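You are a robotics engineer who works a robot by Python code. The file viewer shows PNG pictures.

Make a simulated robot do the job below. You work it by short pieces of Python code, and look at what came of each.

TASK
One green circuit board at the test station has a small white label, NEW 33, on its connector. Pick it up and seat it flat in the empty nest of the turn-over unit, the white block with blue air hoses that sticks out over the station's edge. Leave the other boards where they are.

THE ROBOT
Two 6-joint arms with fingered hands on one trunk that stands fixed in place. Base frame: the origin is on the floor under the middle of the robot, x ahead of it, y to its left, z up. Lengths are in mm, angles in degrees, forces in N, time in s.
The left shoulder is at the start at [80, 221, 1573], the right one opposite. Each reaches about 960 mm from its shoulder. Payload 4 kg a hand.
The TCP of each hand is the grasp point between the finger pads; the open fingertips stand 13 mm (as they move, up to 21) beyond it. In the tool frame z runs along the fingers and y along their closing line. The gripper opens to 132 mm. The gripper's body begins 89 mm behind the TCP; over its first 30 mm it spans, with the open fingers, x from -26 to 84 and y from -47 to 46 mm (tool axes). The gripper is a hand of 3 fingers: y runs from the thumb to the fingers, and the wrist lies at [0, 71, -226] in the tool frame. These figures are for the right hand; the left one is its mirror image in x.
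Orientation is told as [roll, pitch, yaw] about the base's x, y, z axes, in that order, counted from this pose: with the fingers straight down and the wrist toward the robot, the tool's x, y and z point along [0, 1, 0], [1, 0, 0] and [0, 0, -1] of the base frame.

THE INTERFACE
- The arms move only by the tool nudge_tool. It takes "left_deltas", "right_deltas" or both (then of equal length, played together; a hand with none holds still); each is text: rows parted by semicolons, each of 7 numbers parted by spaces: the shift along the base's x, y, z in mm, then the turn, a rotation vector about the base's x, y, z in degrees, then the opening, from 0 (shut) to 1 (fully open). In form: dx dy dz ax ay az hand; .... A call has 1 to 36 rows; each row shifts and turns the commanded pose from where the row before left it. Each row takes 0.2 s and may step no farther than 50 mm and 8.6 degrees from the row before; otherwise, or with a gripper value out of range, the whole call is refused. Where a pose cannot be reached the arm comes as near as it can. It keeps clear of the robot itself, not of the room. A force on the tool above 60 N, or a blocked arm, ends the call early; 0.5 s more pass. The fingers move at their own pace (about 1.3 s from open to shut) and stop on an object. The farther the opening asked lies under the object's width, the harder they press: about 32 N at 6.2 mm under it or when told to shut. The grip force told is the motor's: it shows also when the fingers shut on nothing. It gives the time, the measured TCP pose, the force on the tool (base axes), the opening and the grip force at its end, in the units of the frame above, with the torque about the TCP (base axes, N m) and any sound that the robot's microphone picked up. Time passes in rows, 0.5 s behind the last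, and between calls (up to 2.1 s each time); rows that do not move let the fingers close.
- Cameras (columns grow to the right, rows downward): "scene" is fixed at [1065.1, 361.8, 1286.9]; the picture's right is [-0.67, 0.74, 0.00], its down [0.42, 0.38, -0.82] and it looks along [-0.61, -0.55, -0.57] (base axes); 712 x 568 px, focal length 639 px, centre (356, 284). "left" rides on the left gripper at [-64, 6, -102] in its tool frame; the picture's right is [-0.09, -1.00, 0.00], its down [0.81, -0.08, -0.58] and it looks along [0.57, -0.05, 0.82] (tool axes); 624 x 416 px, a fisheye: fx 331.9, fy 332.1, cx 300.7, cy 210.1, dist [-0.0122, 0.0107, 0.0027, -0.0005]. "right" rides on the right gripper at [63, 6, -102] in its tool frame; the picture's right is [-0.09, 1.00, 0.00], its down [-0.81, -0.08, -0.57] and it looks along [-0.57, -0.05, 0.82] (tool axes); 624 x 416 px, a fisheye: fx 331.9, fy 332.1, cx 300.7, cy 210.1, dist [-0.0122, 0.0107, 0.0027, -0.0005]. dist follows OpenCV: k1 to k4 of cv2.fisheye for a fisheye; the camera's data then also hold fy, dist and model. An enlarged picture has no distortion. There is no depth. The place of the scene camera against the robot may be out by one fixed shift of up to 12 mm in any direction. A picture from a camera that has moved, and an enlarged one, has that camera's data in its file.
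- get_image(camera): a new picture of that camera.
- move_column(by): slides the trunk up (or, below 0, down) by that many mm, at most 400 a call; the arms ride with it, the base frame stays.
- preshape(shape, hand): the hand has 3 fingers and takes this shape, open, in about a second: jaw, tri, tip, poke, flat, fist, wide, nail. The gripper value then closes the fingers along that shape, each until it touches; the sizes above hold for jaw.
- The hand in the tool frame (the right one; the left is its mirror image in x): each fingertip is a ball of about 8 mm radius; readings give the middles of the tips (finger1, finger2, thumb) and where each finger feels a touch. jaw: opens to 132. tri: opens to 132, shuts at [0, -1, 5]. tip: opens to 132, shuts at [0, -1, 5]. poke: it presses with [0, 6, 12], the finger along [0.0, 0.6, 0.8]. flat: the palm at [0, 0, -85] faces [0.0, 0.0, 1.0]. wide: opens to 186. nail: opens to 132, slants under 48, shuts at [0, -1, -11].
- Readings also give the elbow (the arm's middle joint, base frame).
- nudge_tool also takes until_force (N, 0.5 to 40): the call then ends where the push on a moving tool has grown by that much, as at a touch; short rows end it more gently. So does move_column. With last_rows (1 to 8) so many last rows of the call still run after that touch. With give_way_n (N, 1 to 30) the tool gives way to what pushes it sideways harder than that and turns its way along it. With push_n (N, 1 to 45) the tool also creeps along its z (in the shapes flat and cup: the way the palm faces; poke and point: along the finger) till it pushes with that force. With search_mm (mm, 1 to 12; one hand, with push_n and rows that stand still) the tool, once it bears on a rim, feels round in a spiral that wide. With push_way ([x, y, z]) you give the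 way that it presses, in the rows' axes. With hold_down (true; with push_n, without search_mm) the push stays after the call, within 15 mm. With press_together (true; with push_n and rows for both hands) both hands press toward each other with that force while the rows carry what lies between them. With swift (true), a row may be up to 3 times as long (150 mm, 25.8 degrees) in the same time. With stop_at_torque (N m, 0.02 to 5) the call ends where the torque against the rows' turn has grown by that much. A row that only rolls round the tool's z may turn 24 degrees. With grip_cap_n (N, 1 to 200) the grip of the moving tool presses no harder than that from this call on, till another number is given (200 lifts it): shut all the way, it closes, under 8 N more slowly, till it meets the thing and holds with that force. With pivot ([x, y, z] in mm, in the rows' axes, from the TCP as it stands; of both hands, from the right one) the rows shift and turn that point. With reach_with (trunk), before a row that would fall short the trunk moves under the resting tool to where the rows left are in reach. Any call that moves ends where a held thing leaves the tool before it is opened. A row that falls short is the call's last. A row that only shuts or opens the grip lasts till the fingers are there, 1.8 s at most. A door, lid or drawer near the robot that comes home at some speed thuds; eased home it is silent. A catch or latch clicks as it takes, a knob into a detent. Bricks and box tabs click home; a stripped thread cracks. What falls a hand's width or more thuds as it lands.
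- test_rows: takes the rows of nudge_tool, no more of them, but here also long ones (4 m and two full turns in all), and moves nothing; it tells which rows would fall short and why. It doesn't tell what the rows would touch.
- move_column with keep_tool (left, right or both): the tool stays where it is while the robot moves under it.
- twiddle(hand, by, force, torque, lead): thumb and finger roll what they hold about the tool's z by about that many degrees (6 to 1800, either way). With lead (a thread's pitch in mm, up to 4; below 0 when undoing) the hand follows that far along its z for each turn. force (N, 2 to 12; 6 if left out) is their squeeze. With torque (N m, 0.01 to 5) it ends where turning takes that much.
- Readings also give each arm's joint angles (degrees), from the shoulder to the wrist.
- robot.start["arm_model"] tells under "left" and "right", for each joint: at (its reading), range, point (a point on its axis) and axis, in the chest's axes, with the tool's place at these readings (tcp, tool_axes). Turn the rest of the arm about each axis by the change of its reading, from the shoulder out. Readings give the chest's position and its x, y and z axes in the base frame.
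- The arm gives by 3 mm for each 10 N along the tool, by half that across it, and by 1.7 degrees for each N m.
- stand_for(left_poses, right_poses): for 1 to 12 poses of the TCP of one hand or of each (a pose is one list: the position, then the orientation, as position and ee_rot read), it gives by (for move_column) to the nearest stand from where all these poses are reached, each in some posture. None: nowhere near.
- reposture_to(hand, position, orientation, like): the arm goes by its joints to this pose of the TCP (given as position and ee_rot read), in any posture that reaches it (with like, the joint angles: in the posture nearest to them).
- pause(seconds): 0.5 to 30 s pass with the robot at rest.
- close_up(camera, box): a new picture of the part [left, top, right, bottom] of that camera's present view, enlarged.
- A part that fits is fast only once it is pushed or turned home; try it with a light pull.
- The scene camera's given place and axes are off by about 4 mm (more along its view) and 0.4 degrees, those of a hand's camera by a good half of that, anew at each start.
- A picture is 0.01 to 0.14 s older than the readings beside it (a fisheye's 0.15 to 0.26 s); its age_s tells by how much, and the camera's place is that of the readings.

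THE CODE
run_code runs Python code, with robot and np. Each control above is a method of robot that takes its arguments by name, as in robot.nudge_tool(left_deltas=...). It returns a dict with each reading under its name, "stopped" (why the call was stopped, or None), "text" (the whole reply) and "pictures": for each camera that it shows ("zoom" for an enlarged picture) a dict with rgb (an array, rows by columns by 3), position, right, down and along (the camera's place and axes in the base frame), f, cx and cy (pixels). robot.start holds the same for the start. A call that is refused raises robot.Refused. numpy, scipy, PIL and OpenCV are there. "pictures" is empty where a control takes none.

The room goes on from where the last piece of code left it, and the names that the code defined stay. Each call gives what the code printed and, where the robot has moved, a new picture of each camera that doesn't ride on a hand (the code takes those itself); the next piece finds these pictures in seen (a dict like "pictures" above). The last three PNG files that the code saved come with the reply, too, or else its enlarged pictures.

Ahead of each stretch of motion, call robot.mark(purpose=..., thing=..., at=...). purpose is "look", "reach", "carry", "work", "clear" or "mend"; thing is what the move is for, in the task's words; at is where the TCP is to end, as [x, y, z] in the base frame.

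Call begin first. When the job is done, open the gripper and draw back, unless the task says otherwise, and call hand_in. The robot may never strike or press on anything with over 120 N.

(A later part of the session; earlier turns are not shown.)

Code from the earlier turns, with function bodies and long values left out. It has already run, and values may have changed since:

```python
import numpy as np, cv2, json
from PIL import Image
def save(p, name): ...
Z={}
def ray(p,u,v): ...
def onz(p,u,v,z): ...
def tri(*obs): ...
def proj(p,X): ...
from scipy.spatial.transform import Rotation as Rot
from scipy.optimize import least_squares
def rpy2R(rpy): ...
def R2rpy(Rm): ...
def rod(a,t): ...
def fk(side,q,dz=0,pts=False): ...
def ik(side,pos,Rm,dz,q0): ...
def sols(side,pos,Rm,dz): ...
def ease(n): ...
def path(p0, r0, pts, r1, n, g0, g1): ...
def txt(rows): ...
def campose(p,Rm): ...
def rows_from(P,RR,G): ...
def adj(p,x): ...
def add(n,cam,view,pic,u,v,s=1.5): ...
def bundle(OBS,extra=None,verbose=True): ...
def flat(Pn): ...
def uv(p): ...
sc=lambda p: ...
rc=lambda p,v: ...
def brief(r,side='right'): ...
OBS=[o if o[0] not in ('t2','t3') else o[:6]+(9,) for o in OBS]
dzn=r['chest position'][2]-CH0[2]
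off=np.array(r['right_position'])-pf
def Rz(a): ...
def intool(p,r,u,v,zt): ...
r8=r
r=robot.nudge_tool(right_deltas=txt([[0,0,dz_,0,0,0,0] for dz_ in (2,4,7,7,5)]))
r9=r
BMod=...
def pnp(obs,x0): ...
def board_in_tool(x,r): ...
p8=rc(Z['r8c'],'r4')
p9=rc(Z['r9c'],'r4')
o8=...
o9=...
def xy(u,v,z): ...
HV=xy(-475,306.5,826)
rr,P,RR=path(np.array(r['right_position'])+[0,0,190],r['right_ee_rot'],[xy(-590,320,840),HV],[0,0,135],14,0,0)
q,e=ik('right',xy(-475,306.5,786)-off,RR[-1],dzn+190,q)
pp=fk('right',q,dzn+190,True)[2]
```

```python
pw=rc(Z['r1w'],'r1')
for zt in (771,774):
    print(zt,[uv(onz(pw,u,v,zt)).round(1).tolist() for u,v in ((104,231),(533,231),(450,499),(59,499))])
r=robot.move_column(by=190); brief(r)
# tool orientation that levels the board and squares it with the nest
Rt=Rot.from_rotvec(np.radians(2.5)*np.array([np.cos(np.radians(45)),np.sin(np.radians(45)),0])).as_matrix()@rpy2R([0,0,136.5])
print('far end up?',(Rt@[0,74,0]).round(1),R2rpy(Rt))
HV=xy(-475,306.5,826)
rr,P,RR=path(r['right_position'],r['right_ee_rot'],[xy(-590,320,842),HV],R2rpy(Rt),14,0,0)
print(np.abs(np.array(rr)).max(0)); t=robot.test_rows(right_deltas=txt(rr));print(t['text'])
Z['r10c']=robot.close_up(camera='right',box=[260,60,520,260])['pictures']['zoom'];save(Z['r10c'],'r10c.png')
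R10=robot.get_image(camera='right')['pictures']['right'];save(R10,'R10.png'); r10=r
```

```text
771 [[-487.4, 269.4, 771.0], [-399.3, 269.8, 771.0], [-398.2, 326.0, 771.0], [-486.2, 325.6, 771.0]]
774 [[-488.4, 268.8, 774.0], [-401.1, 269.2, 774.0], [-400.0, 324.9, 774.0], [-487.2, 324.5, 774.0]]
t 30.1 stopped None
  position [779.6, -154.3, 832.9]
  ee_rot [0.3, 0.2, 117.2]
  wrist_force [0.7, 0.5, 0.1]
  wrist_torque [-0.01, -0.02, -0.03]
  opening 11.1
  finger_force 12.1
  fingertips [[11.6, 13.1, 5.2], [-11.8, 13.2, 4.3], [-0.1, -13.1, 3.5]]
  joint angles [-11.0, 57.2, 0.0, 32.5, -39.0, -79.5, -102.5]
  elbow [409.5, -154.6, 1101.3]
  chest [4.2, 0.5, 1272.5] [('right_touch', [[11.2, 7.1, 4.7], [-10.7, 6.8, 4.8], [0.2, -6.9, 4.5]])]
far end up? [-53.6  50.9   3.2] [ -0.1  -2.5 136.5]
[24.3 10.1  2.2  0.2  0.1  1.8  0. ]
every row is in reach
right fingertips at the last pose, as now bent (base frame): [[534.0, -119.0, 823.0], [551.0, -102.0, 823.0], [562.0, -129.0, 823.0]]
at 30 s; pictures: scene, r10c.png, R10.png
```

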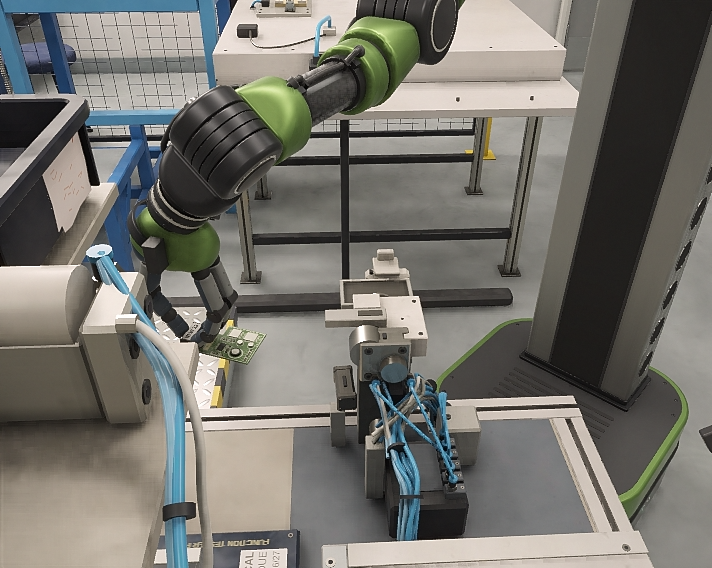

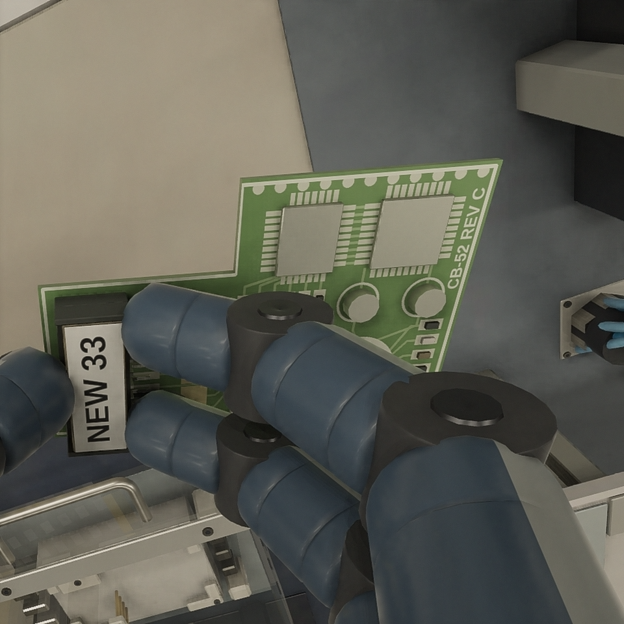

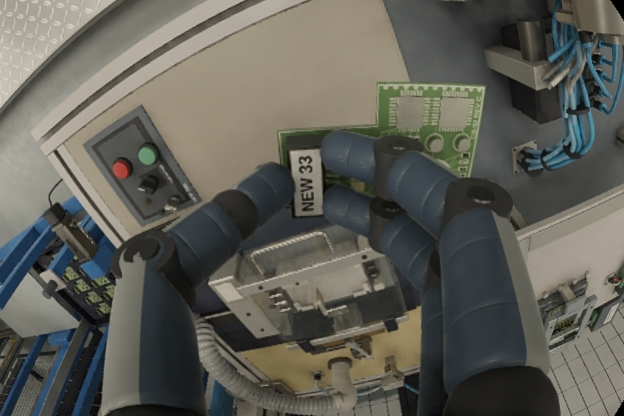

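```python
Rt=Rot.from_rotvec(np.radians(1.9)*np.array([np.cos(np.radians(45)),np.sin(np.radians(45)),0])).as_matrix()@rpy2R([0,0,136.3])
HV=xy(-475,306,822)
rr,P,RR=path(r['right_position'],r['right_ee_rot'],[xy(-590,315,845),HV],R2rpy(Rt),14,0,0)
r=robot.nudge_tool(right_deltas=txt(rr)); brief(r); r11=r; print(uv(np.array(r['right_position'])))
Z['r11c']=robot.close_up(camera='right',box=[240,20,520,260])['pictures']['zoom'];save(Z['r11c'],'r11c.png')
Z['s11']=robot.close_up(camera='scene',box=[310,215,440,319])['pictures']['zoom'];save(Z['s11'],'s11.png')
R11=robot.get_image(camera='right')['pictures']['right'];save(R11,'R11.png')
```

```text
t 33.4 stopped None
  position [551.7, -120.6, 823.8]
  ee_rot [-0.4, -2.0, 136.4]
  wrist_force [0.3, -0.1, -0.5]
  wrist_torque [-0.01, -0.02, 0.02]
  opening 11.1
  finger_force 12.3
  fingertips [[11.6, 13.1, 5.2], [-12.4, 11.3, 5.1], [-0.1, -13.1, 3.5]]
  joint angles [-18.7, 14.4, 0.0, 105.0, -33.3, -97.6, -128.6]
  elbow [203.0, -178.6, 916.3]
  chest [2.8, 0.1, 1271.7] [('right_touch', [[12.3, 6.5, 4.7], [-11.5, 7.4, 4.8], [0.0, -7.6, 4.4]])]
[-475.4  304.8  823.8]
at 33 s; pictures: scene, r11c.png, s11.png, R11.png
```

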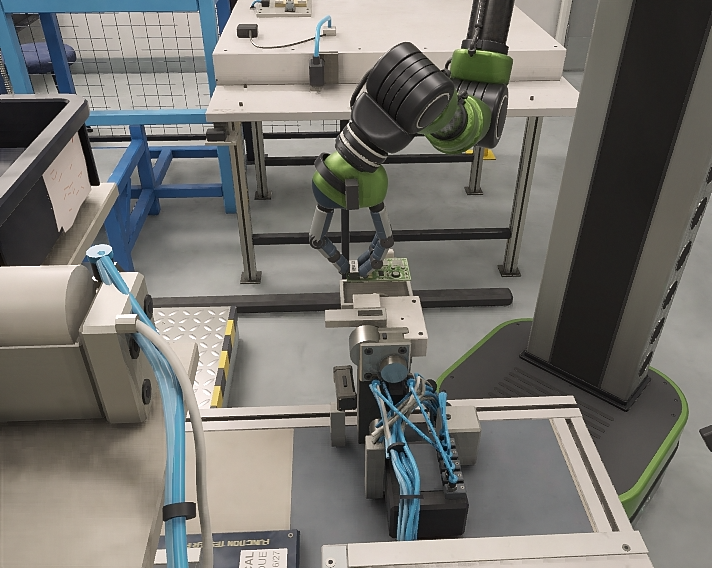

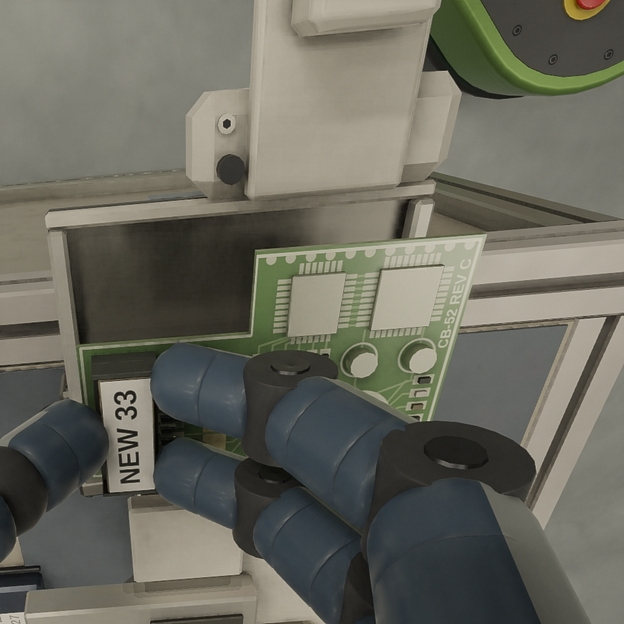

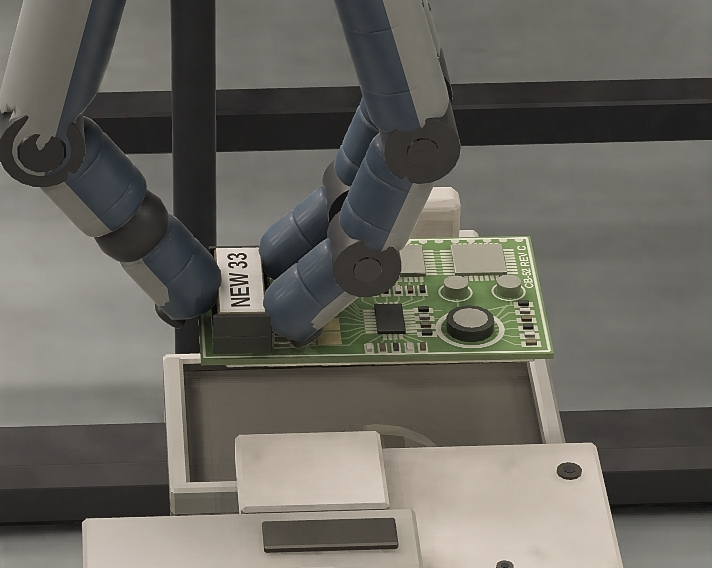

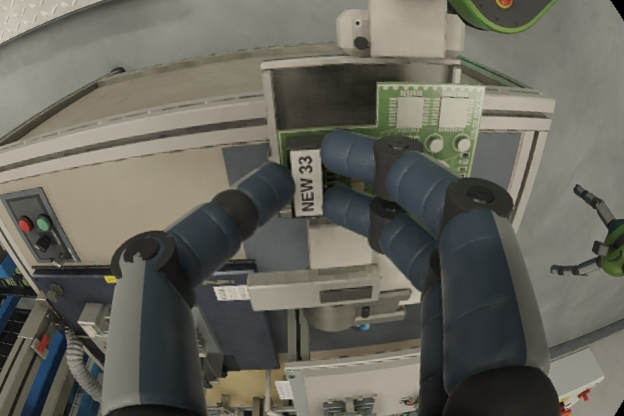

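```python
for n,b in (('r11l',[255,50,335,140]),('r11r',[420,45,500,125]),('r11n',[265,160,345,240])):
    Z[n]=robot.close_up(camera='right',box=b)['pictures']['zoom'];save(Z[n],n+'.png')
```

```text
at 33 s; pictures: r11l.png, r11r.png, r11n.png
```

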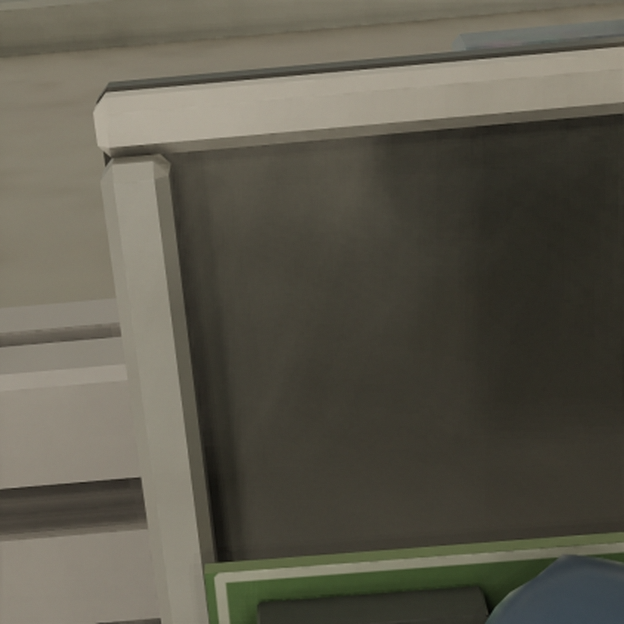

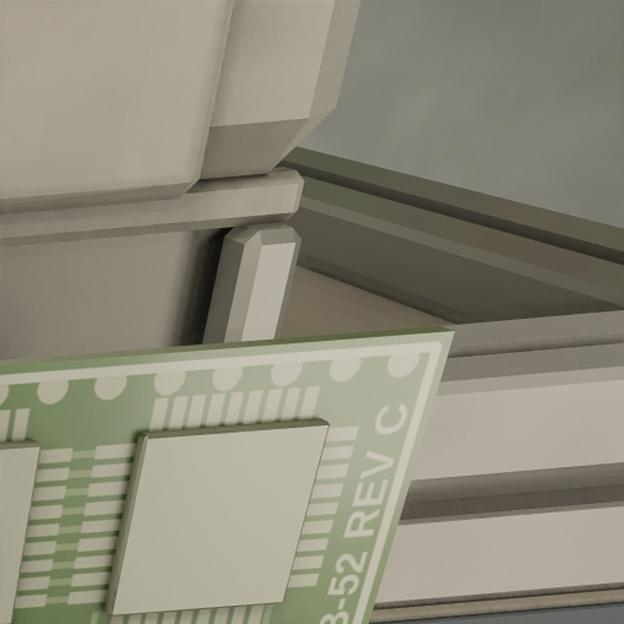

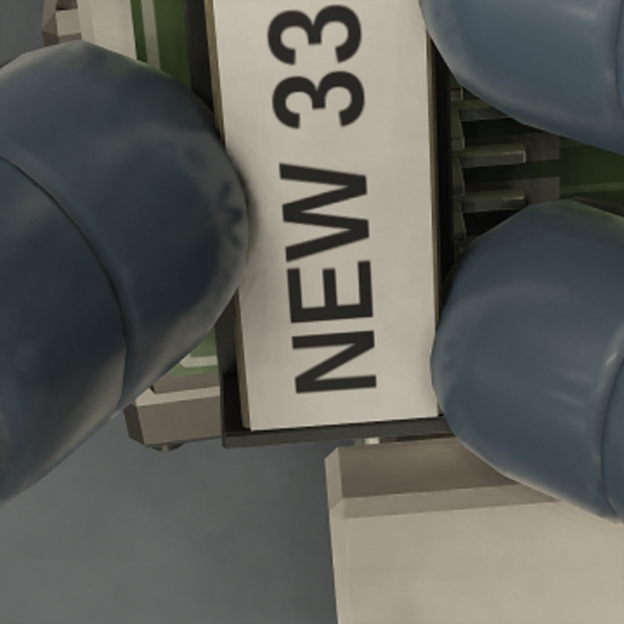

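```python
OB2=[o for o in OBS if o[0] not in ('nFL','nFR','nNL')]
def add2(n,cam,view,pic,u,v,s=1.5): OB2.append((n,cam,view,pic,u,v,s))
add2('screw','right','r11',Z['r11c'],227,124,0.7); add2('knob','right','r11',Z['r11c'],230,169,1)
add2('screw','right','r1',Z['r1w'],335,127.5,1)
add2('nFL','right','r11',Z['r11l'],168,153,3); add2('nFL','right','r1',Z['r1w'],104,231,1.5); add2('nFL','scene','s',Z['n6'],101,149,2)
add2('rtop','right','r11',Z['r11r'],262,243,3); add2('rtop','right','r1',Z['r1w'],543,238,2)
held={'b2':[(Z['r11r'],455,331,2)],'b5':[(Z['r11l'],205,573,3)],'b3':[(Z['r11c'],255,251,1)],'b4':[(Z['r11c'],250,334,1)],'c3':[(Z['r11n'],222,447,3)],'c0':[(Z['r11c'],93,375,1.5)]}
helds={'b0':(201,360),'b1':(552,353),'b2':(529,236),'c3':(213,315),'c0':(214,248)}
for k in ('b2','c3','c0'):
    add2('h'+k,'right','r11',*held[k][0]); add2('h'+k,'scene','s',Z['s11'],*helds[k],2)
# the shifted board, closed grip, seen from both cameras
add2('g2','right','r8',Z['r8c'],511,160,1);add2('g2','scene','s',Z['s8'],562,246,1.5)
add2('g9','right','r9',Z['r9c'],499,159,1);add2('g9','scene','s',Z['s9'],553,248,1.5)
C,V,Pn=bundle(OB2,flat)
for n in ('screw','knob','nFL','rtop','hb2','hc3','hc0','g2','b0','c0'): print(n,uv(Pn[n]))
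q11=lambda n: rc(Z[n],'r11')
zr=Pn['nFL'][2]
print('left rim',uv(onz(q11('r11l'),170,170,zr)),uv(onz(q11('r11l'),216,560,zr)))
print('far rim',uv(onz(q11('r11l'),170,153,zr)),uv(onz(q11('r11l'),624,114,zr)),uv(onz(q11('r11r'),0,246,zr)),uv(onz(q11('r11r'),225,227,zr)))
print('right rim',uv(onz(q11('r11r'),244,245,zr)),uv(onz(q11('r11r'),226,340,zr)),'foot',uv(onz(q11('r11r'),225,237,zr-2.5)))
print('near rim',uv(onz(q11('r11n'),200,399,zr)))
print('r1',[uv(onz(rc(Z['r1w'],'r1'),u,v,zr)).round(1).tolist() for u,v in ((104,231),(533,231),(450,499),(59,499))])
print('scene',[uv(onz(sc(Z['n6']),u,v,zr)).round(1).tolist() for u,v in ((101,149),(580,136),(111,314))])
oh=[(rc(v[0][0],'r11'),k,v[0][1],v[0][2]) for k,v in held.items()]; os_=[(sc(Z['s11']),k,*v) for k,v in helds.items()]
for oo in (oh,os_,oh+os_):
    x,e=pnp(oo,np.r_[np.array(r['right_position'])-[0,0,15],0,0,135]); Rb=Rot.from_euler('xyz',x[3:],degrees=True).as_matrix()
    print(x,round(e,1),{k:uv(x[:3]+Rb@np.array(BMod[k],float)).round(1).tolist() for k in ('b0','b1','b2','b5')})
```

```text
{'scene': array([-10.  ,   1.45,   5.7 ,  -0.36,   0.  ,  -0.24]), 'right': array([-0.66,  0.6 ,  0.18,  0.03, -0.08, -0.07]), 'left': array([-0.17,  1.3 , -2.85, -0.07, -0.17,  0.14])}
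{'l0': array([-0.01,  0.09, -0.09, -0.02, -0.06,  0.05]), 'r1': array([ 0.07,  0.21,  0.07, -0.05,  0.02,  0.02]), 'r11': array([-0.04, -0.32, -0.23,  0.08, -0.04, -0.05]), 'r3': array([-0.03, -0.16,  0.13,  0.09, -0.  , -0.01]), 'r4': array([ 0.16,  0.16, -0.16, -0.06,  0.06,  0.01]), 'r8': array([-0.08,  0.05,  0.08, -0.02, -0.02,  0.  ]), 'r9': array([-0.13,  0.09,  0.12, -0.03, -0.04,  0.  ]), 's': array([0., 0., 0., 0., 0., 0.])}
  big hc0 s [-5.  -0.1]
screw [-447.2  251.2  777.8]
knob [-446.5  259.8  780.4]
nFL [-486.2  271.3  771.4]
rtop [-392.   273.8  764.8]
hb2 [-399.8  271.9  808. ]
hc3 [-481.2  320.9  820. ]
hc0 [-480.4  290.5  819.2]
g2 [-578.1  434.8  603.8]
b0 [-597.6  530.9  602.8]
c0 [-599.   498.   613.9]
left rim [-486.   272.6  771.4] [-485.9  302.   771.4]
far rim [-485.9  271.4  771.4] [-453.3  271.3  771.4] [-418.2  270.9  771.4] [-399.   270.9  771.4]
right rim [-397.   272.4  771.4] [-396.7  280.1  771.4] foot [-397.5  272.1  768.9]
near rim [-485.1  352.   771.4]
r1 [[-486.3, 271.0, 771.4], [-398.2, 271.5, 771.4], [-397.2, 327.7, 771.4], [-485.2, 327.2, 771.4]]
scene [[-486.5, 271.1, 771.4], [-397.6, 270.9, 771.4], [-486.5, 322.0, 771.4]]
[ 551.8 -118.9  808.6   -1.6   -0.7  134.9] 2.2 {'b0': [-484.3, 323.6, 809.0], 'b1': [-400.3, 323.7, 809.9], 'b2': [-400.3, 271.7, 808.5], 'b5': [-484.3, 288.6, 808.0]}
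[ 546.5 -122.3  804.7   -0.3   -0.4  133.9] 2.3 {'b0': [-483.3, 317.3, 804.7], 'b1': [-399.3, 319.0, 805.3], 'b2': [-398.3, 267.0, 805.0], 'b5': [-482.6, 282.3, 804.5]}
[ 551.7 -119.   808.7   -0.7    0.1  134.7] 7.3 {'b0': [-484.3, 323.4, 809.0], 'b1': [-400.3, 323.8, 808.9], 'b2': [-400.1, 271.8, 808.2], 'b5': [-484.2, 288.4, 808.5]}
at 33 s; pictures: none, as the robot has not moved
```

```python
Z['s11c']=robot.close_up(camera='scene',box=[330,270,380,310])['pictures']['zoom'];save(Z['s11c'],'s11c.png')
im=Z['r1w']['rgb'][420:560,0:180]; Image.fromarray(cv2.resize(im,None,fx=4,fy=4,interpolation=cv2.INTER_CUBIC)).save('cr.png')
im=Z['r1w']['rgb'][180:560,400:624]; Image.fromarray(cv2.resize(im,None,fx=2.5,fy=2.5,interpolation=cv2.INTER_CUBIC)).save('cr2.png')
print({k:v for k,v in Z['s11c'].items() if k!='rgb'})
```

```text
{'position': array([1065.1,  361.8, 1286.9]), 'right': array([-0.7,  0.7,  0. ]), 'down': array([ 0.4,  0.4, -0.8]), 'along': array([-0.6, -0.6, -0.6]), 'f': 9072.5, 'cx': 370.2, 'cy': 198.8, 'age_s': 0.095}
at 33 s; pictures: s11c.png, cr.png, cr2.png
```

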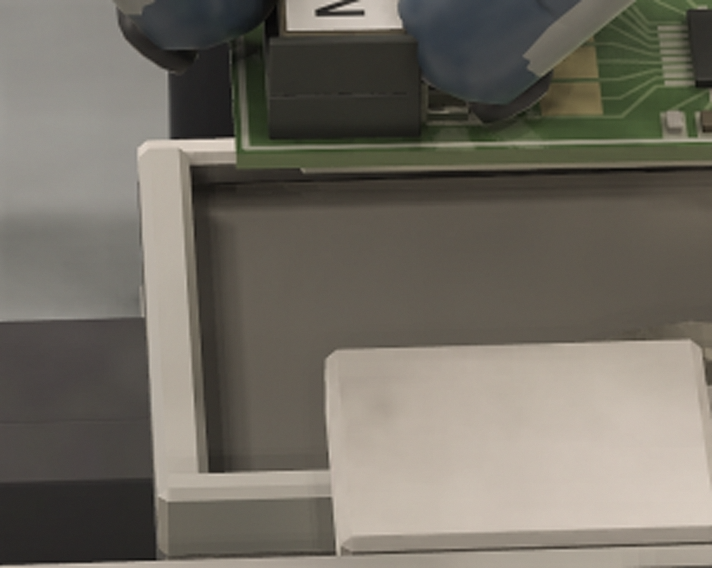

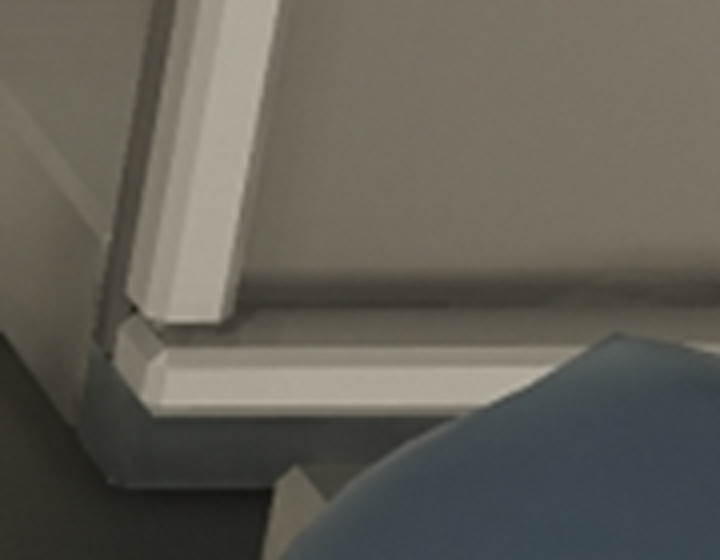

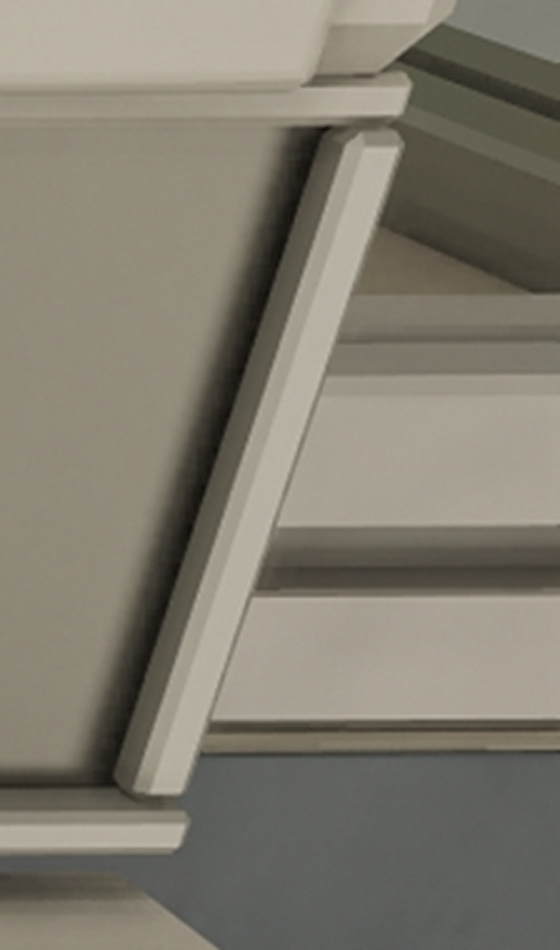

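```python
d=xy(0.5,1.2,-27.5); s=ease(5)
rows=[np.r_[d*(s[i+1]-s[i]),0,0,0,0] for i in range(5)]
r=robot.nudge_tool(right_deltas=txt(rows)); brief(r); r12=r; print(uv(np.array(r['right_position'])))
Z['r12c']=robot.close_up(camera='right',box=[250,45,510,245])['pictures']['zoom'];save(Z['r12c'],'r12c.png')
Z['s12']=robot.close_up(camera='scene',box=[328,250,424,327])['pictures']['zoom'];save(Z['s12'],'s12.png')
Z['r12l']=robot.close_up(camera='right',box=[255,60,345,150])['pictures']['zoom'];save(Z['r12l'],'r12l.png')
```

```text
t 34.8 stopped None
  position [551.8, -118.8, 796.7]
  ee_rot [-0.3, -2.0, 136.4]
  wrist_force [1.0, -0.3, -0.4]
  wrist_torque [0.02, -0.03, -0.04]
  opening 11.2
  finger_force 12.6
  fingertips [[11.6, 13.1, 5.2], [-12.4, 11.3, 5.1], [-0.1, -13.1, 3.5]]
  joint angles [-18.8, 13.0, 0.0, 102.0, -33.0, -94.1, -126.1]
  elbow [196.2, -181.8, 913.1]
  chest [2.8, 0.1, 1271.7] [('right_touch', [[12.1, 6.9, 4.3], [-11.3, 7.0, 5.2], [-0.4, -8.0, 4.1]])]
[-474.2  306.2  796.7]
at 35 s; pictures: scene, r12c.png, s12.png, r12l.png
```

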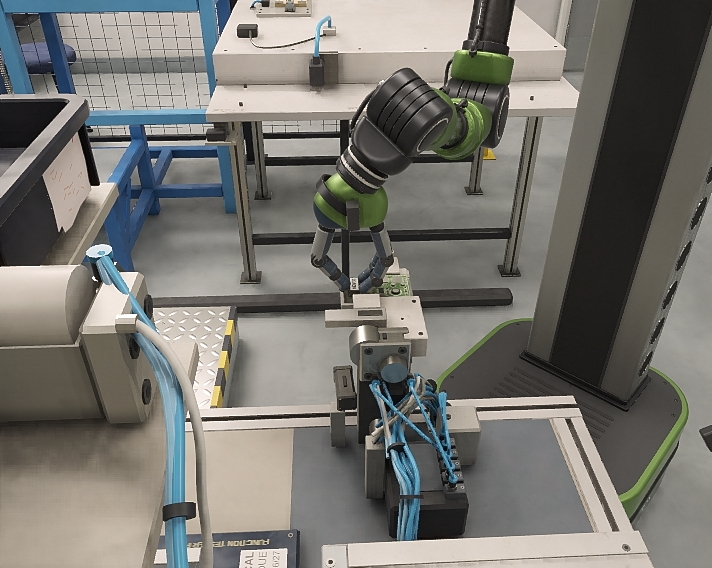

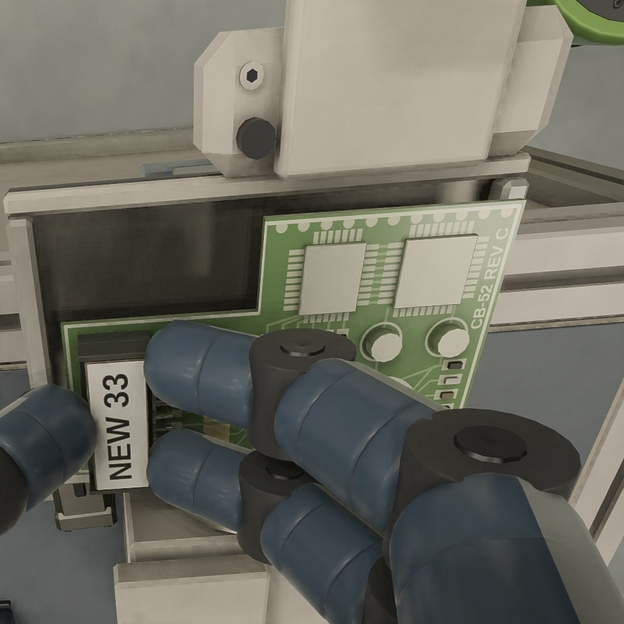

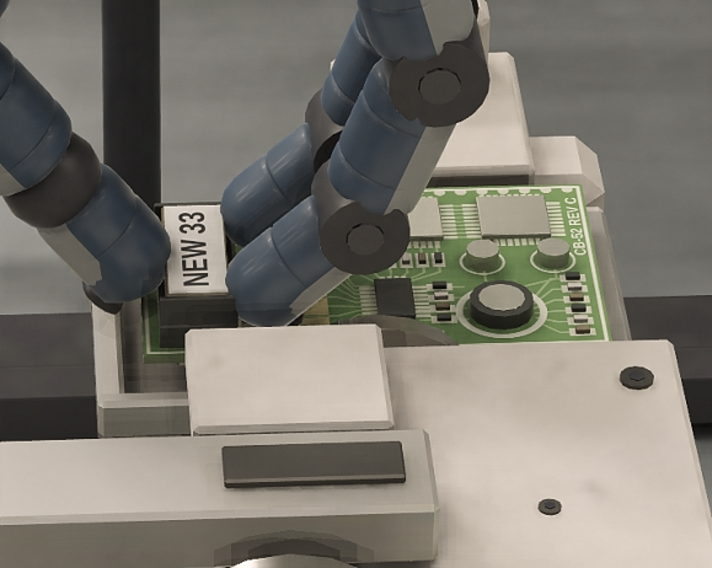

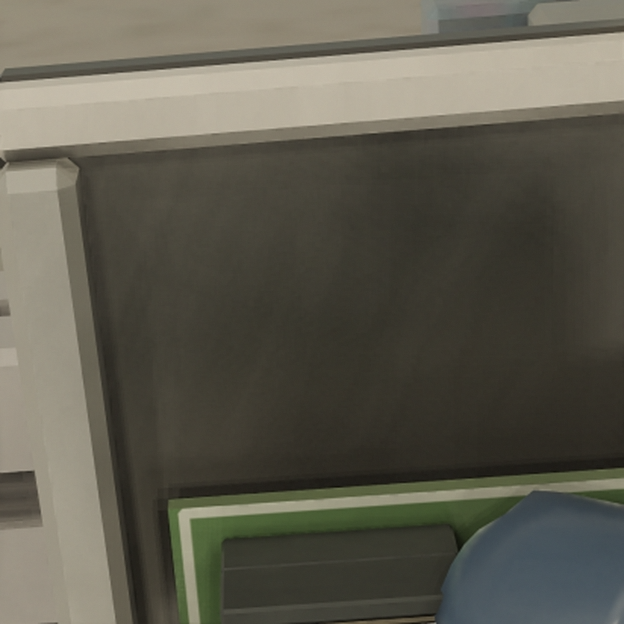

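```python
q12=lambda n: rc(Z[n],'r11')
oh=[(q12('r12c'),'b2',526,200),(q12('r12c'),'b3',263,216),(q12('r12c'),'b4',257,312),(q12('r12l'),'b5',169,508),(q12('r12c'),'c0',77,357),(q12('r12c'),'c3',90,494)]
os_=[(sc(Z['s12']),'b0',143,358),(sc(Z['s12']),'b2',583,185),(sc(Z['s12']),'c3',158,298)]
for oo in (oh,oh+os_):
    x,e=pnp(oo,np.r_[np.array(r['right_position'])-[0,0,15],0,0,135]); Rb=Rot.from_euler('xyz',x[3:],degrees=True).as_matrix()
    print(x,round(e,1),{k:uv(x[:3]+Rb@np.array(BMod[k],float)).round(1).tolist() for k in ('b0','b1','b2','b5')})
print('left',uv(onz(q12('r12l'),78,180,771.4)),uv(onz(q12('r12l'),133,620,771.4)))
print('far',uv(onz(q12('r12l'),78,157,773.6)),uv(onz(q12('r12l'),624,114,773.6)),uv(onz(q12('r12c'),490,178,773.6)))
print('right foot',uv(onz(q12('r12c'),492,184,771.4)))
print('near (scene)',uv(onz(sc(Z['s12']),124,392,774.5)),'screw',uv(onz(q12('r12c'),251,75,777.8)))
```

```text
[ 553.4 -116.6  781.9   -2.1   -1.   134.8] 2.0 {'b0': [-483.8, 326.3, 782.4], 'b1': [-399.8, 326.6, 783.9], 'b2': [-399.6, 274.6, 782.0], 'b5': [-483.7, 291.3, 781.1]}
[ 553.3 -116.6  782.1   -2.2   -1.   134.8] 6.6 {'b0': [-483.7, 326.2, 782.6], 'b1': [-399.7, 326.6, 784.0], 'b2': [-399.5, 274.6, 782.1], 'b5': [-483.5, 291.3, 781.3]}
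left [-487.5  274.4  771.4] [-487.6  302.8  771.4]
far [-487.1  272.6  773.6] [-455.3  272.7  773.6] [-402.1  272.5  773.6]
right foot [-400.1  274.   771.4]
near (scene) [-486.7  325.5  774.5] screw [-448.4  252.9  777.8]
at 35 s; pictures: none, as the robot has not moved
```

```python
rows=[np.r_[xy(-0.9,-0.4,-1.0),0,0,0,0],np.r_[xy(-0.7,-0.3,-1.2),0,0,0,0],[0,0,-1.2,0,0,0,0]]+[[0,0,-0.8,0,0,0,0]]*12
r=robot.nudge_tool(right_deltas=txt(rows),until_force=2.0); brief(r); r13=r; print(uv(np.array(r['right_position'])))
Z['r13c']=robot.close_up(camera='right',box=[250,45,510,245])['pictures']['zoom'];save(Z['r13c'],'r13c.png')
Z['s13']=robot.close_up(camera='scene',box=[328,250,424,327])['pictures']['zoom'];save(Z['s13'],'s13.png')
Z['r13r']=robot.close_up(camera='right',box=[430,60,520,170])['pictures']['zoom'];save(Z['r13r'],'r13r.png')
```

```text
t 37.6 stopped stopped in row 11 (right hand): the force on the tool changed by as much as was asked; the commanded pose now lies on the row's line, as far along as the tool got
  position [552.3, -122.1, 789.0]
  ee_rot [-0.3, -2.0, 136.4]
  wrist_force [0.4, -0.6, 0.4]
  wrist_torque [0.02, 0.0, 0.0]
  opening 11.3
  finger_force 11.5
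  fingertips [[11.6, 13.1, 5.2], [-12.4, 11.3, 5.1], [-0.1, -13.1, 3.5]]
  joint angles [-18.4, 12.8, 0.0, 101.2, -32.9, -93.0, -125.8]
  elbow [196.6, -182.8, 914.6]
  chest [2.8, 0.1, 1271.7] [('right_touch', [[12.2, 7.3, 3.8], [-10.2, 5.7, 5.4], [-0.4, -7.0, 4.4]])]
[-476.9  304.2  789. ]
at 38 s; pictures: scene, r13c.png, s13.png, r13r.png
```

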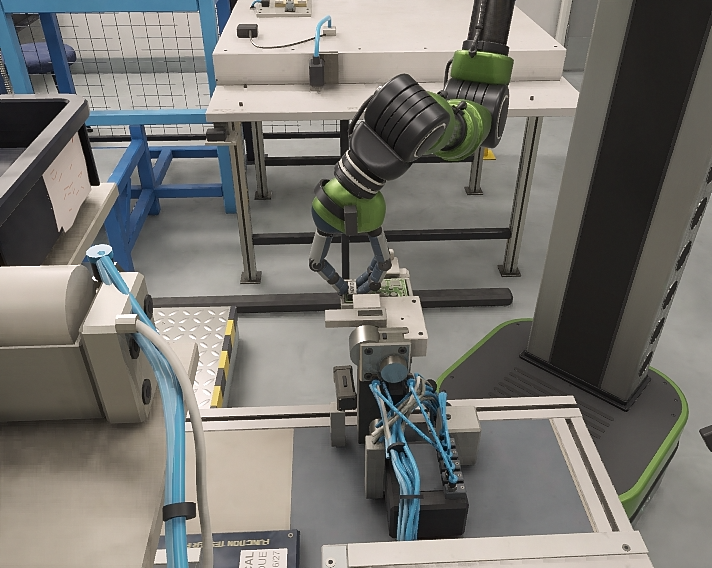

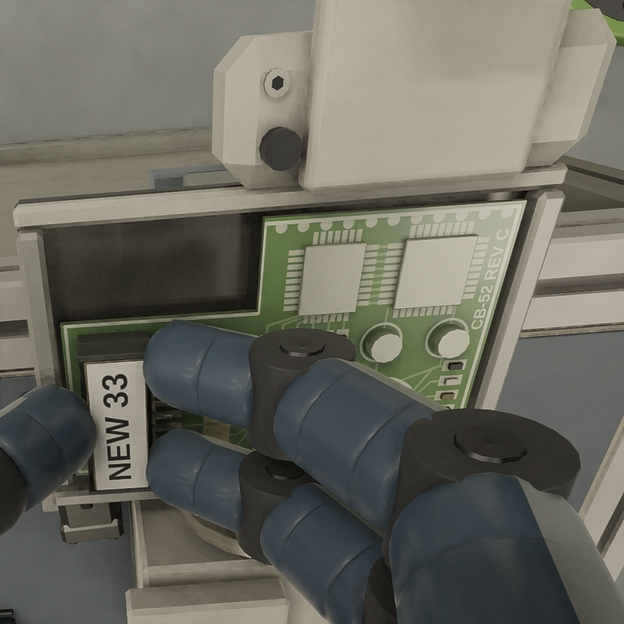

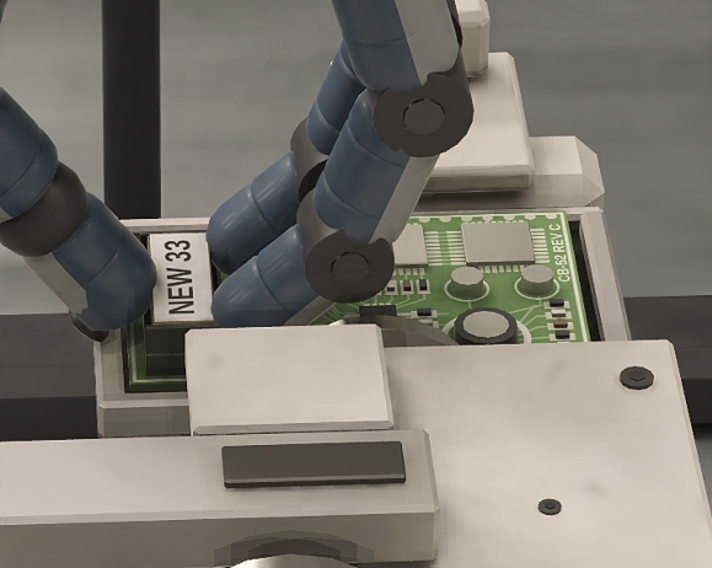

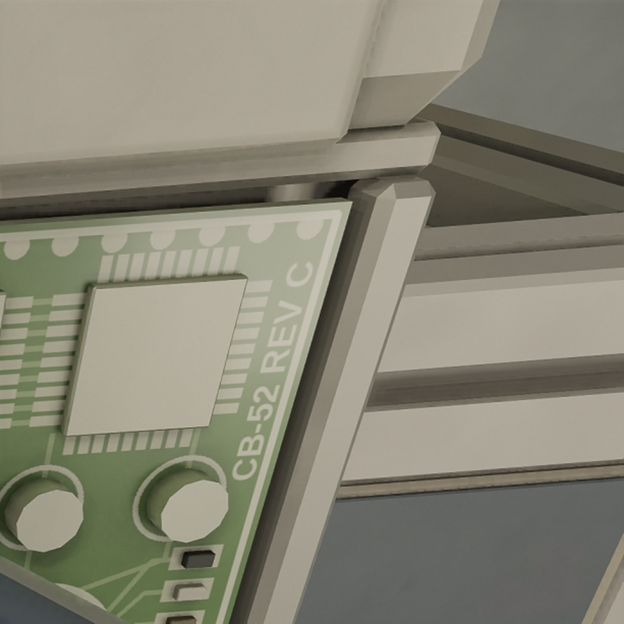

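```python
g=0.19
rows=[[0,0,0,0,0,0,0.12],[0,0,0,0,0,0,g],[0,0,0,0,0,0,g]]+[[0,0,z_,0,0,0,g] for z_ in (2,5,9)]+[[0,0,z_,0,0,0,g_] for z_,g_ in ((15,.25),(20,.35),(20,.45),(17,.55),(9,.62),(3,.65))]
t=robot.test_rows(right_deltas=txt(rows));print(t['text'])
if 'fall short' not in t['text']:
    robot.mark(purpose='clear',thing='board NEW 33, seated in the nest',at=[552,-122,889])
    r=robot.nudge_tool(right_deltas=txt(rows)); brief(r); r14=r
    Z['r14c']=robot.close_up(camera='right',box=[265,30,435,170])['pictures']['zoom'];save(Z['r14c'],'r14c.png')
    Z['s14']=robot.close_up(camera='scene',box=[328,250,424,327])['pictures']['zoom'];save(Z['s14'],'s14.png')
```

```text
every row is in reach
right fingertips at the last pose, as now bent (base frame): [[535.0, -120.0, 884.0], [553.0, -104.0, 885.0], [562.0, -129.0, 885.0]]
t 41.2 stopped None
  position [552.5, -121.3, 889.5]
  ee_rot [-0.3, -2.0, 136.4]
  wrist_force [-0.4, 0.1, -0.4]
  wrist_torque [0.0, -0.02, 0.02]
  opening 84.8
  finger_force 0.0
  fingertips [[12.0, 49.8, 5.1], [-11.5, 50.5, 4.9], [-0.1, -52.2, 3.4]]
  joint angles [-18.4, 19.2, 0.0, 110.2, -34.3, -105.9, -134.5]
  elbow [231.3, -170.7, 931.3]
  chest [2.9, 0.1, 1271.7] []
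at 41 s; pictures: scene, r14c.png, s14.png
```

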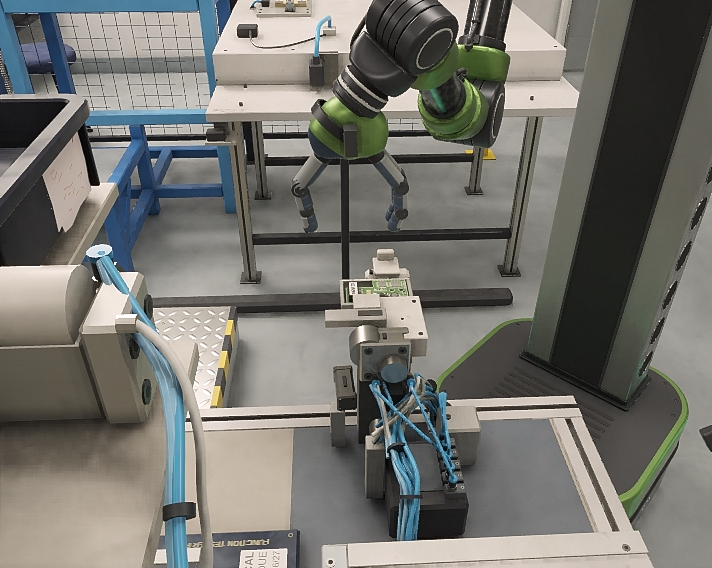

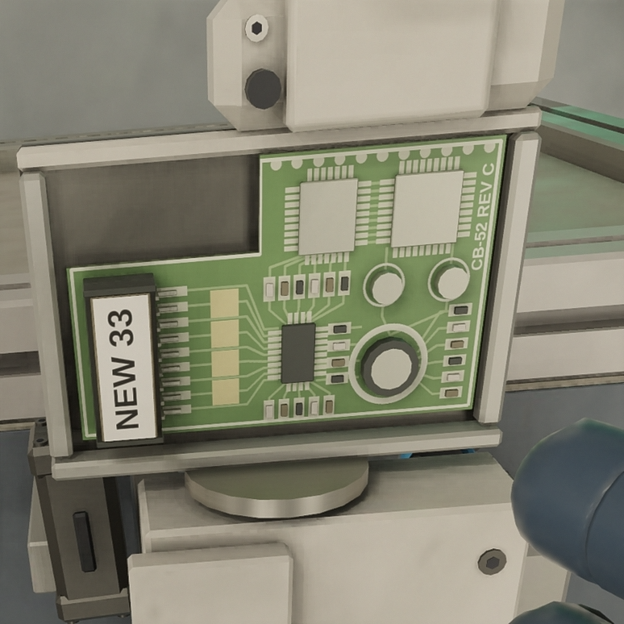

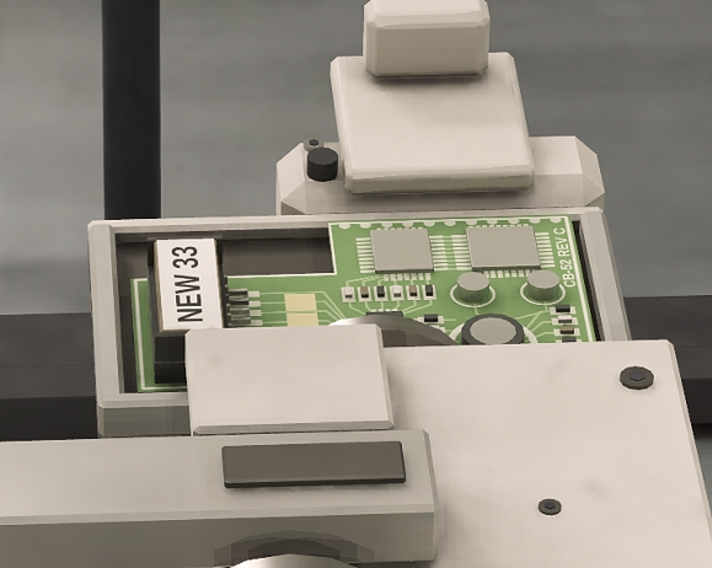

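```python
Z['s14b']=robot.close_up(camera='scene',box=[360,265,416,305])['pictures']['zoom'];save(Z['s14b'],'s14b.png')
Z['r14d']=robot.close_up(camera='right',box=[325,45,425,105])['pictures']['zoom'];save(Z['r14d'],'r14d.png')
Z['r14e']=robot.close_up(camera='right',box=[365,50,425,160])['pictures']['zoom'];save(Z['r14e'],'r14e.png')
q14=lambda n: rc(Z[n],'r11')
for k,a,b in (('b2',(507,136),(569,215)),('b3',(259,155),(330,222)),('b4',(259,252),(334,273)),('b5',(66,268),(130,279)),('c3',(98,447),(157,331)),('screw',(257,27),(314,142)),('ascrew',None,None)):
    if a: X,e=tri((q14('r14c'),*a),(sc(Z['s14']),*b)); print(k,uv(X),np.round(e,1))
oh=[(q14('r14c'),k,u,v) for k,u,v in (('b2',507,136),('b3',259,155),('b4',259,252),('b5',66,268),('b0',81,439),('b1',473,409),('c3',98,447),('c2',162,442))]
os_=[(sc(Z['s14']),k,u,v) for k,u,v in (('b2',569,215),('b3',330,222),('b4',334,273),('b5',130,279),('c3',157,331))]
for oo in (oh,oh+os_):
    x,e=pnp(oo,np.r_[552,-120,772,0,0,135]); Rb=Rot.from_euler('xyz',x[3:],degrees=True).as_matrix()
    print(x,round(e,1),{k:uv(x[:3]+Rb@np.array(BMod[k],float)).round(1).tolist() for k in ('b0','b1','b2','b5')})
```

```text
b2 [-400.1  271.1  772.9] [0.1 0.1]
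b3 [-446.2  271.   772.6] [0.6 0.6]
b4 [-446.4  288.   772.9] [0.3 0.3]
b5 [-484.7  288.2  772.9] [0.4 0.4]
c3 [-481.1  321.   784.6] [0.5 0.5]
screw [-447.7  250.5  777.3] [0.3 0.3]
[ 551.7 -120.1  774.8    0.3   -0.3  135.1] 1.5 {'b0': [-485.0, 322.7, 774.7], 'b1': [-401.0, 322.6, 775.1], 'b2': [-401.1, 270.6, 775.3], 'b5': [-485.1, 287.7, 774.9]}
[ 551.6 -119.4  773.2   -0.7   -0.2  135. ] 4.3 {'b0': [-484.4, 323.1, 773.4], 'b1': [-400.4, 323.2, 773.7], 'b2': [-400.4, 271.2, 773.0], 'b5': [-484.4, 288.1, 773.0]}
at 41 s; pictures: s14b.png, r14d.png, r14e.png
```

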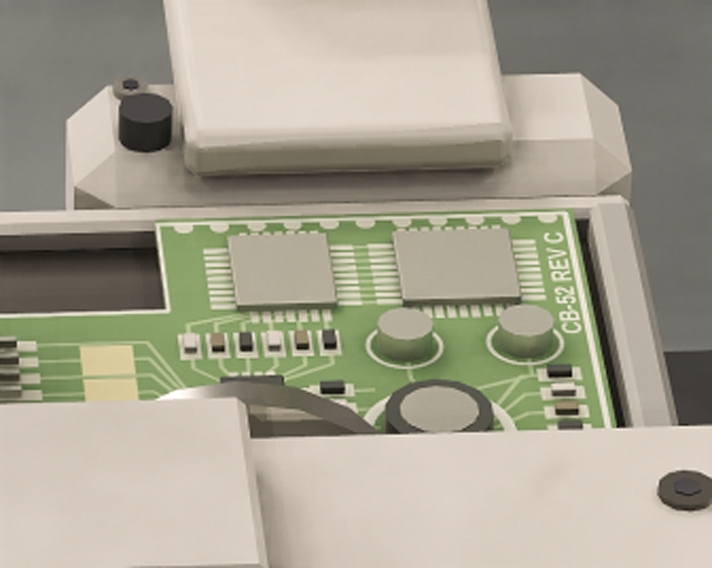

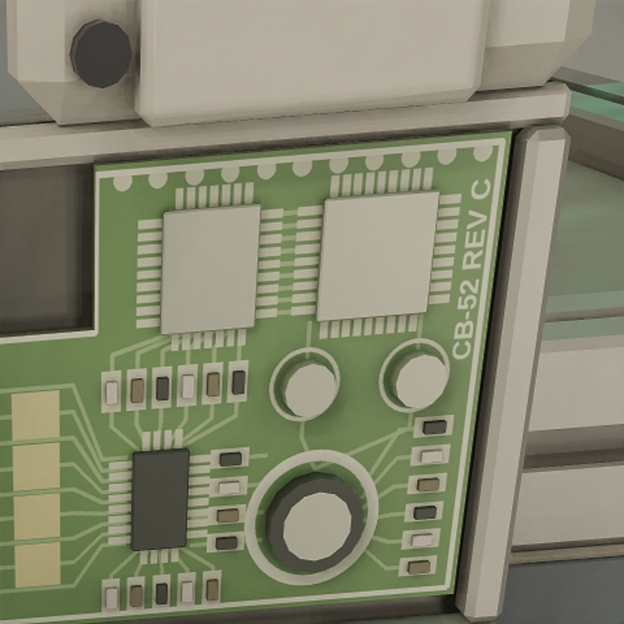

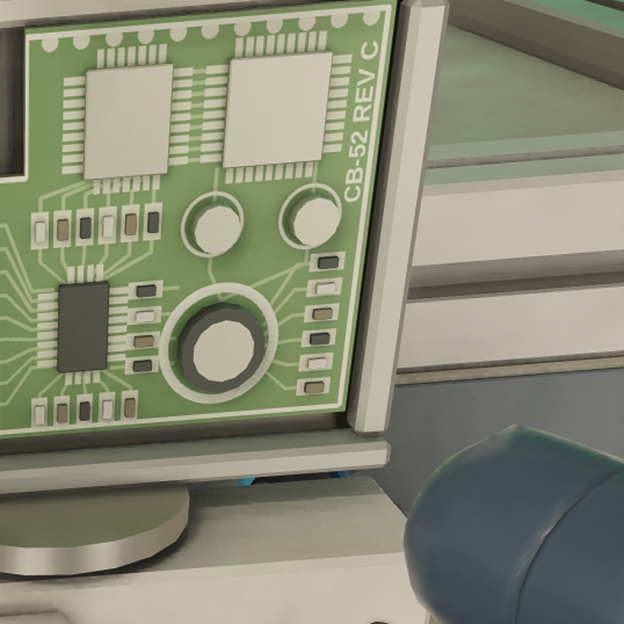

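```python
pa=rc(Z['r8c'],'r8'); pb=sc(Z['s8'])
g_=cv2.cvtColor(Z['r8c']['rgb'],cv2.COLOR_RGB2GRAY).astype(float); h_=cv2.cvtColor(Z['s8']['rgb'],cv2.COLOR_RGB2GRAY).astype(float)
def edge(img,row,a,b):
    p=img[row-2:row+3,a:b].mean(0); return a+np.argmin(np.diff(p))+.5
ea=[(edge(g_,v,585,622),v) for v in (120,250,380)]; eb=[(edge(h_,v,615,660),v) for v in (150,300,450)]
print(ea,eb)
for z_ in (597,599,601,603): print(z_,np.mean([uv(onz(pa,u,v,z_))[0] for u,v in ea]).round(1),np.mean([uv(onz(pb,u,v,z_))[0] for u,v in eb]).round(1))
print('board top there',uv(tri((pa,511,160),(pb,562,246))[0]))
im=Z['s11']['rgb'][330:385,190:570]; Image.fromarray(cv2.resize(im,None,fx=2.6,fy=5,interpolation=cv2.INTER_CUBIC)).save('under.png')
Z['s14c']=robot.close_up(camera='scene',box=[335,272,375,304])['pictures']['zoom'];save(Z['s14c'],'s14c.png')
save(robot.get_image(camera='right')['pictures']['right'],'Rend.png')
```

```text
[(np.float64(604.5), 120), (np.float64(598.5), 250), (np.float64(593.5), 380)] [(np.float64(641.5), 150), (np.float64(635.5), 300), (np.float64(629.5), 450)]
597 -559.2 -561.7
599 -560.4 -561.5
601 -561.7 -561.4
603 -562.9 -561.2
board top there [-578.1  434.9  603.8]
at 41 s; pictures: under.png, s14c.png, Rend.png
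```

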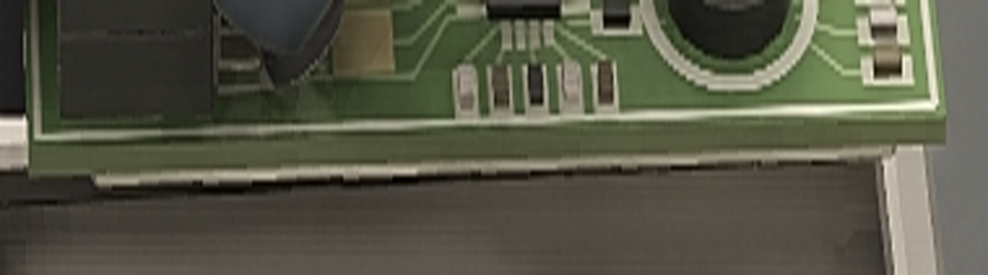

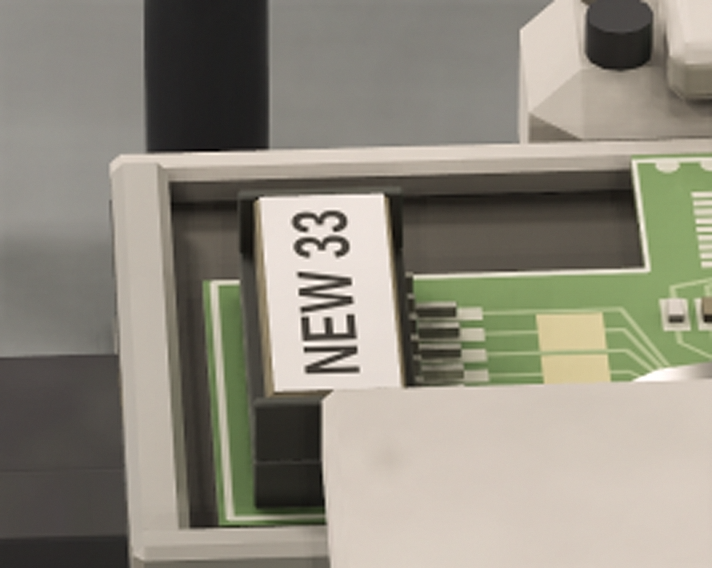

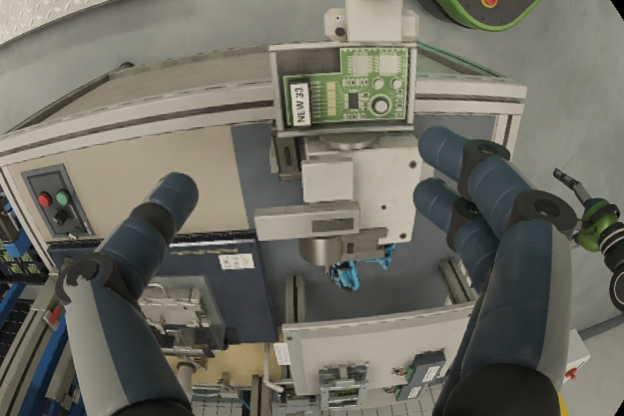

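Request:
hand_in()

```text
Handed in.
```

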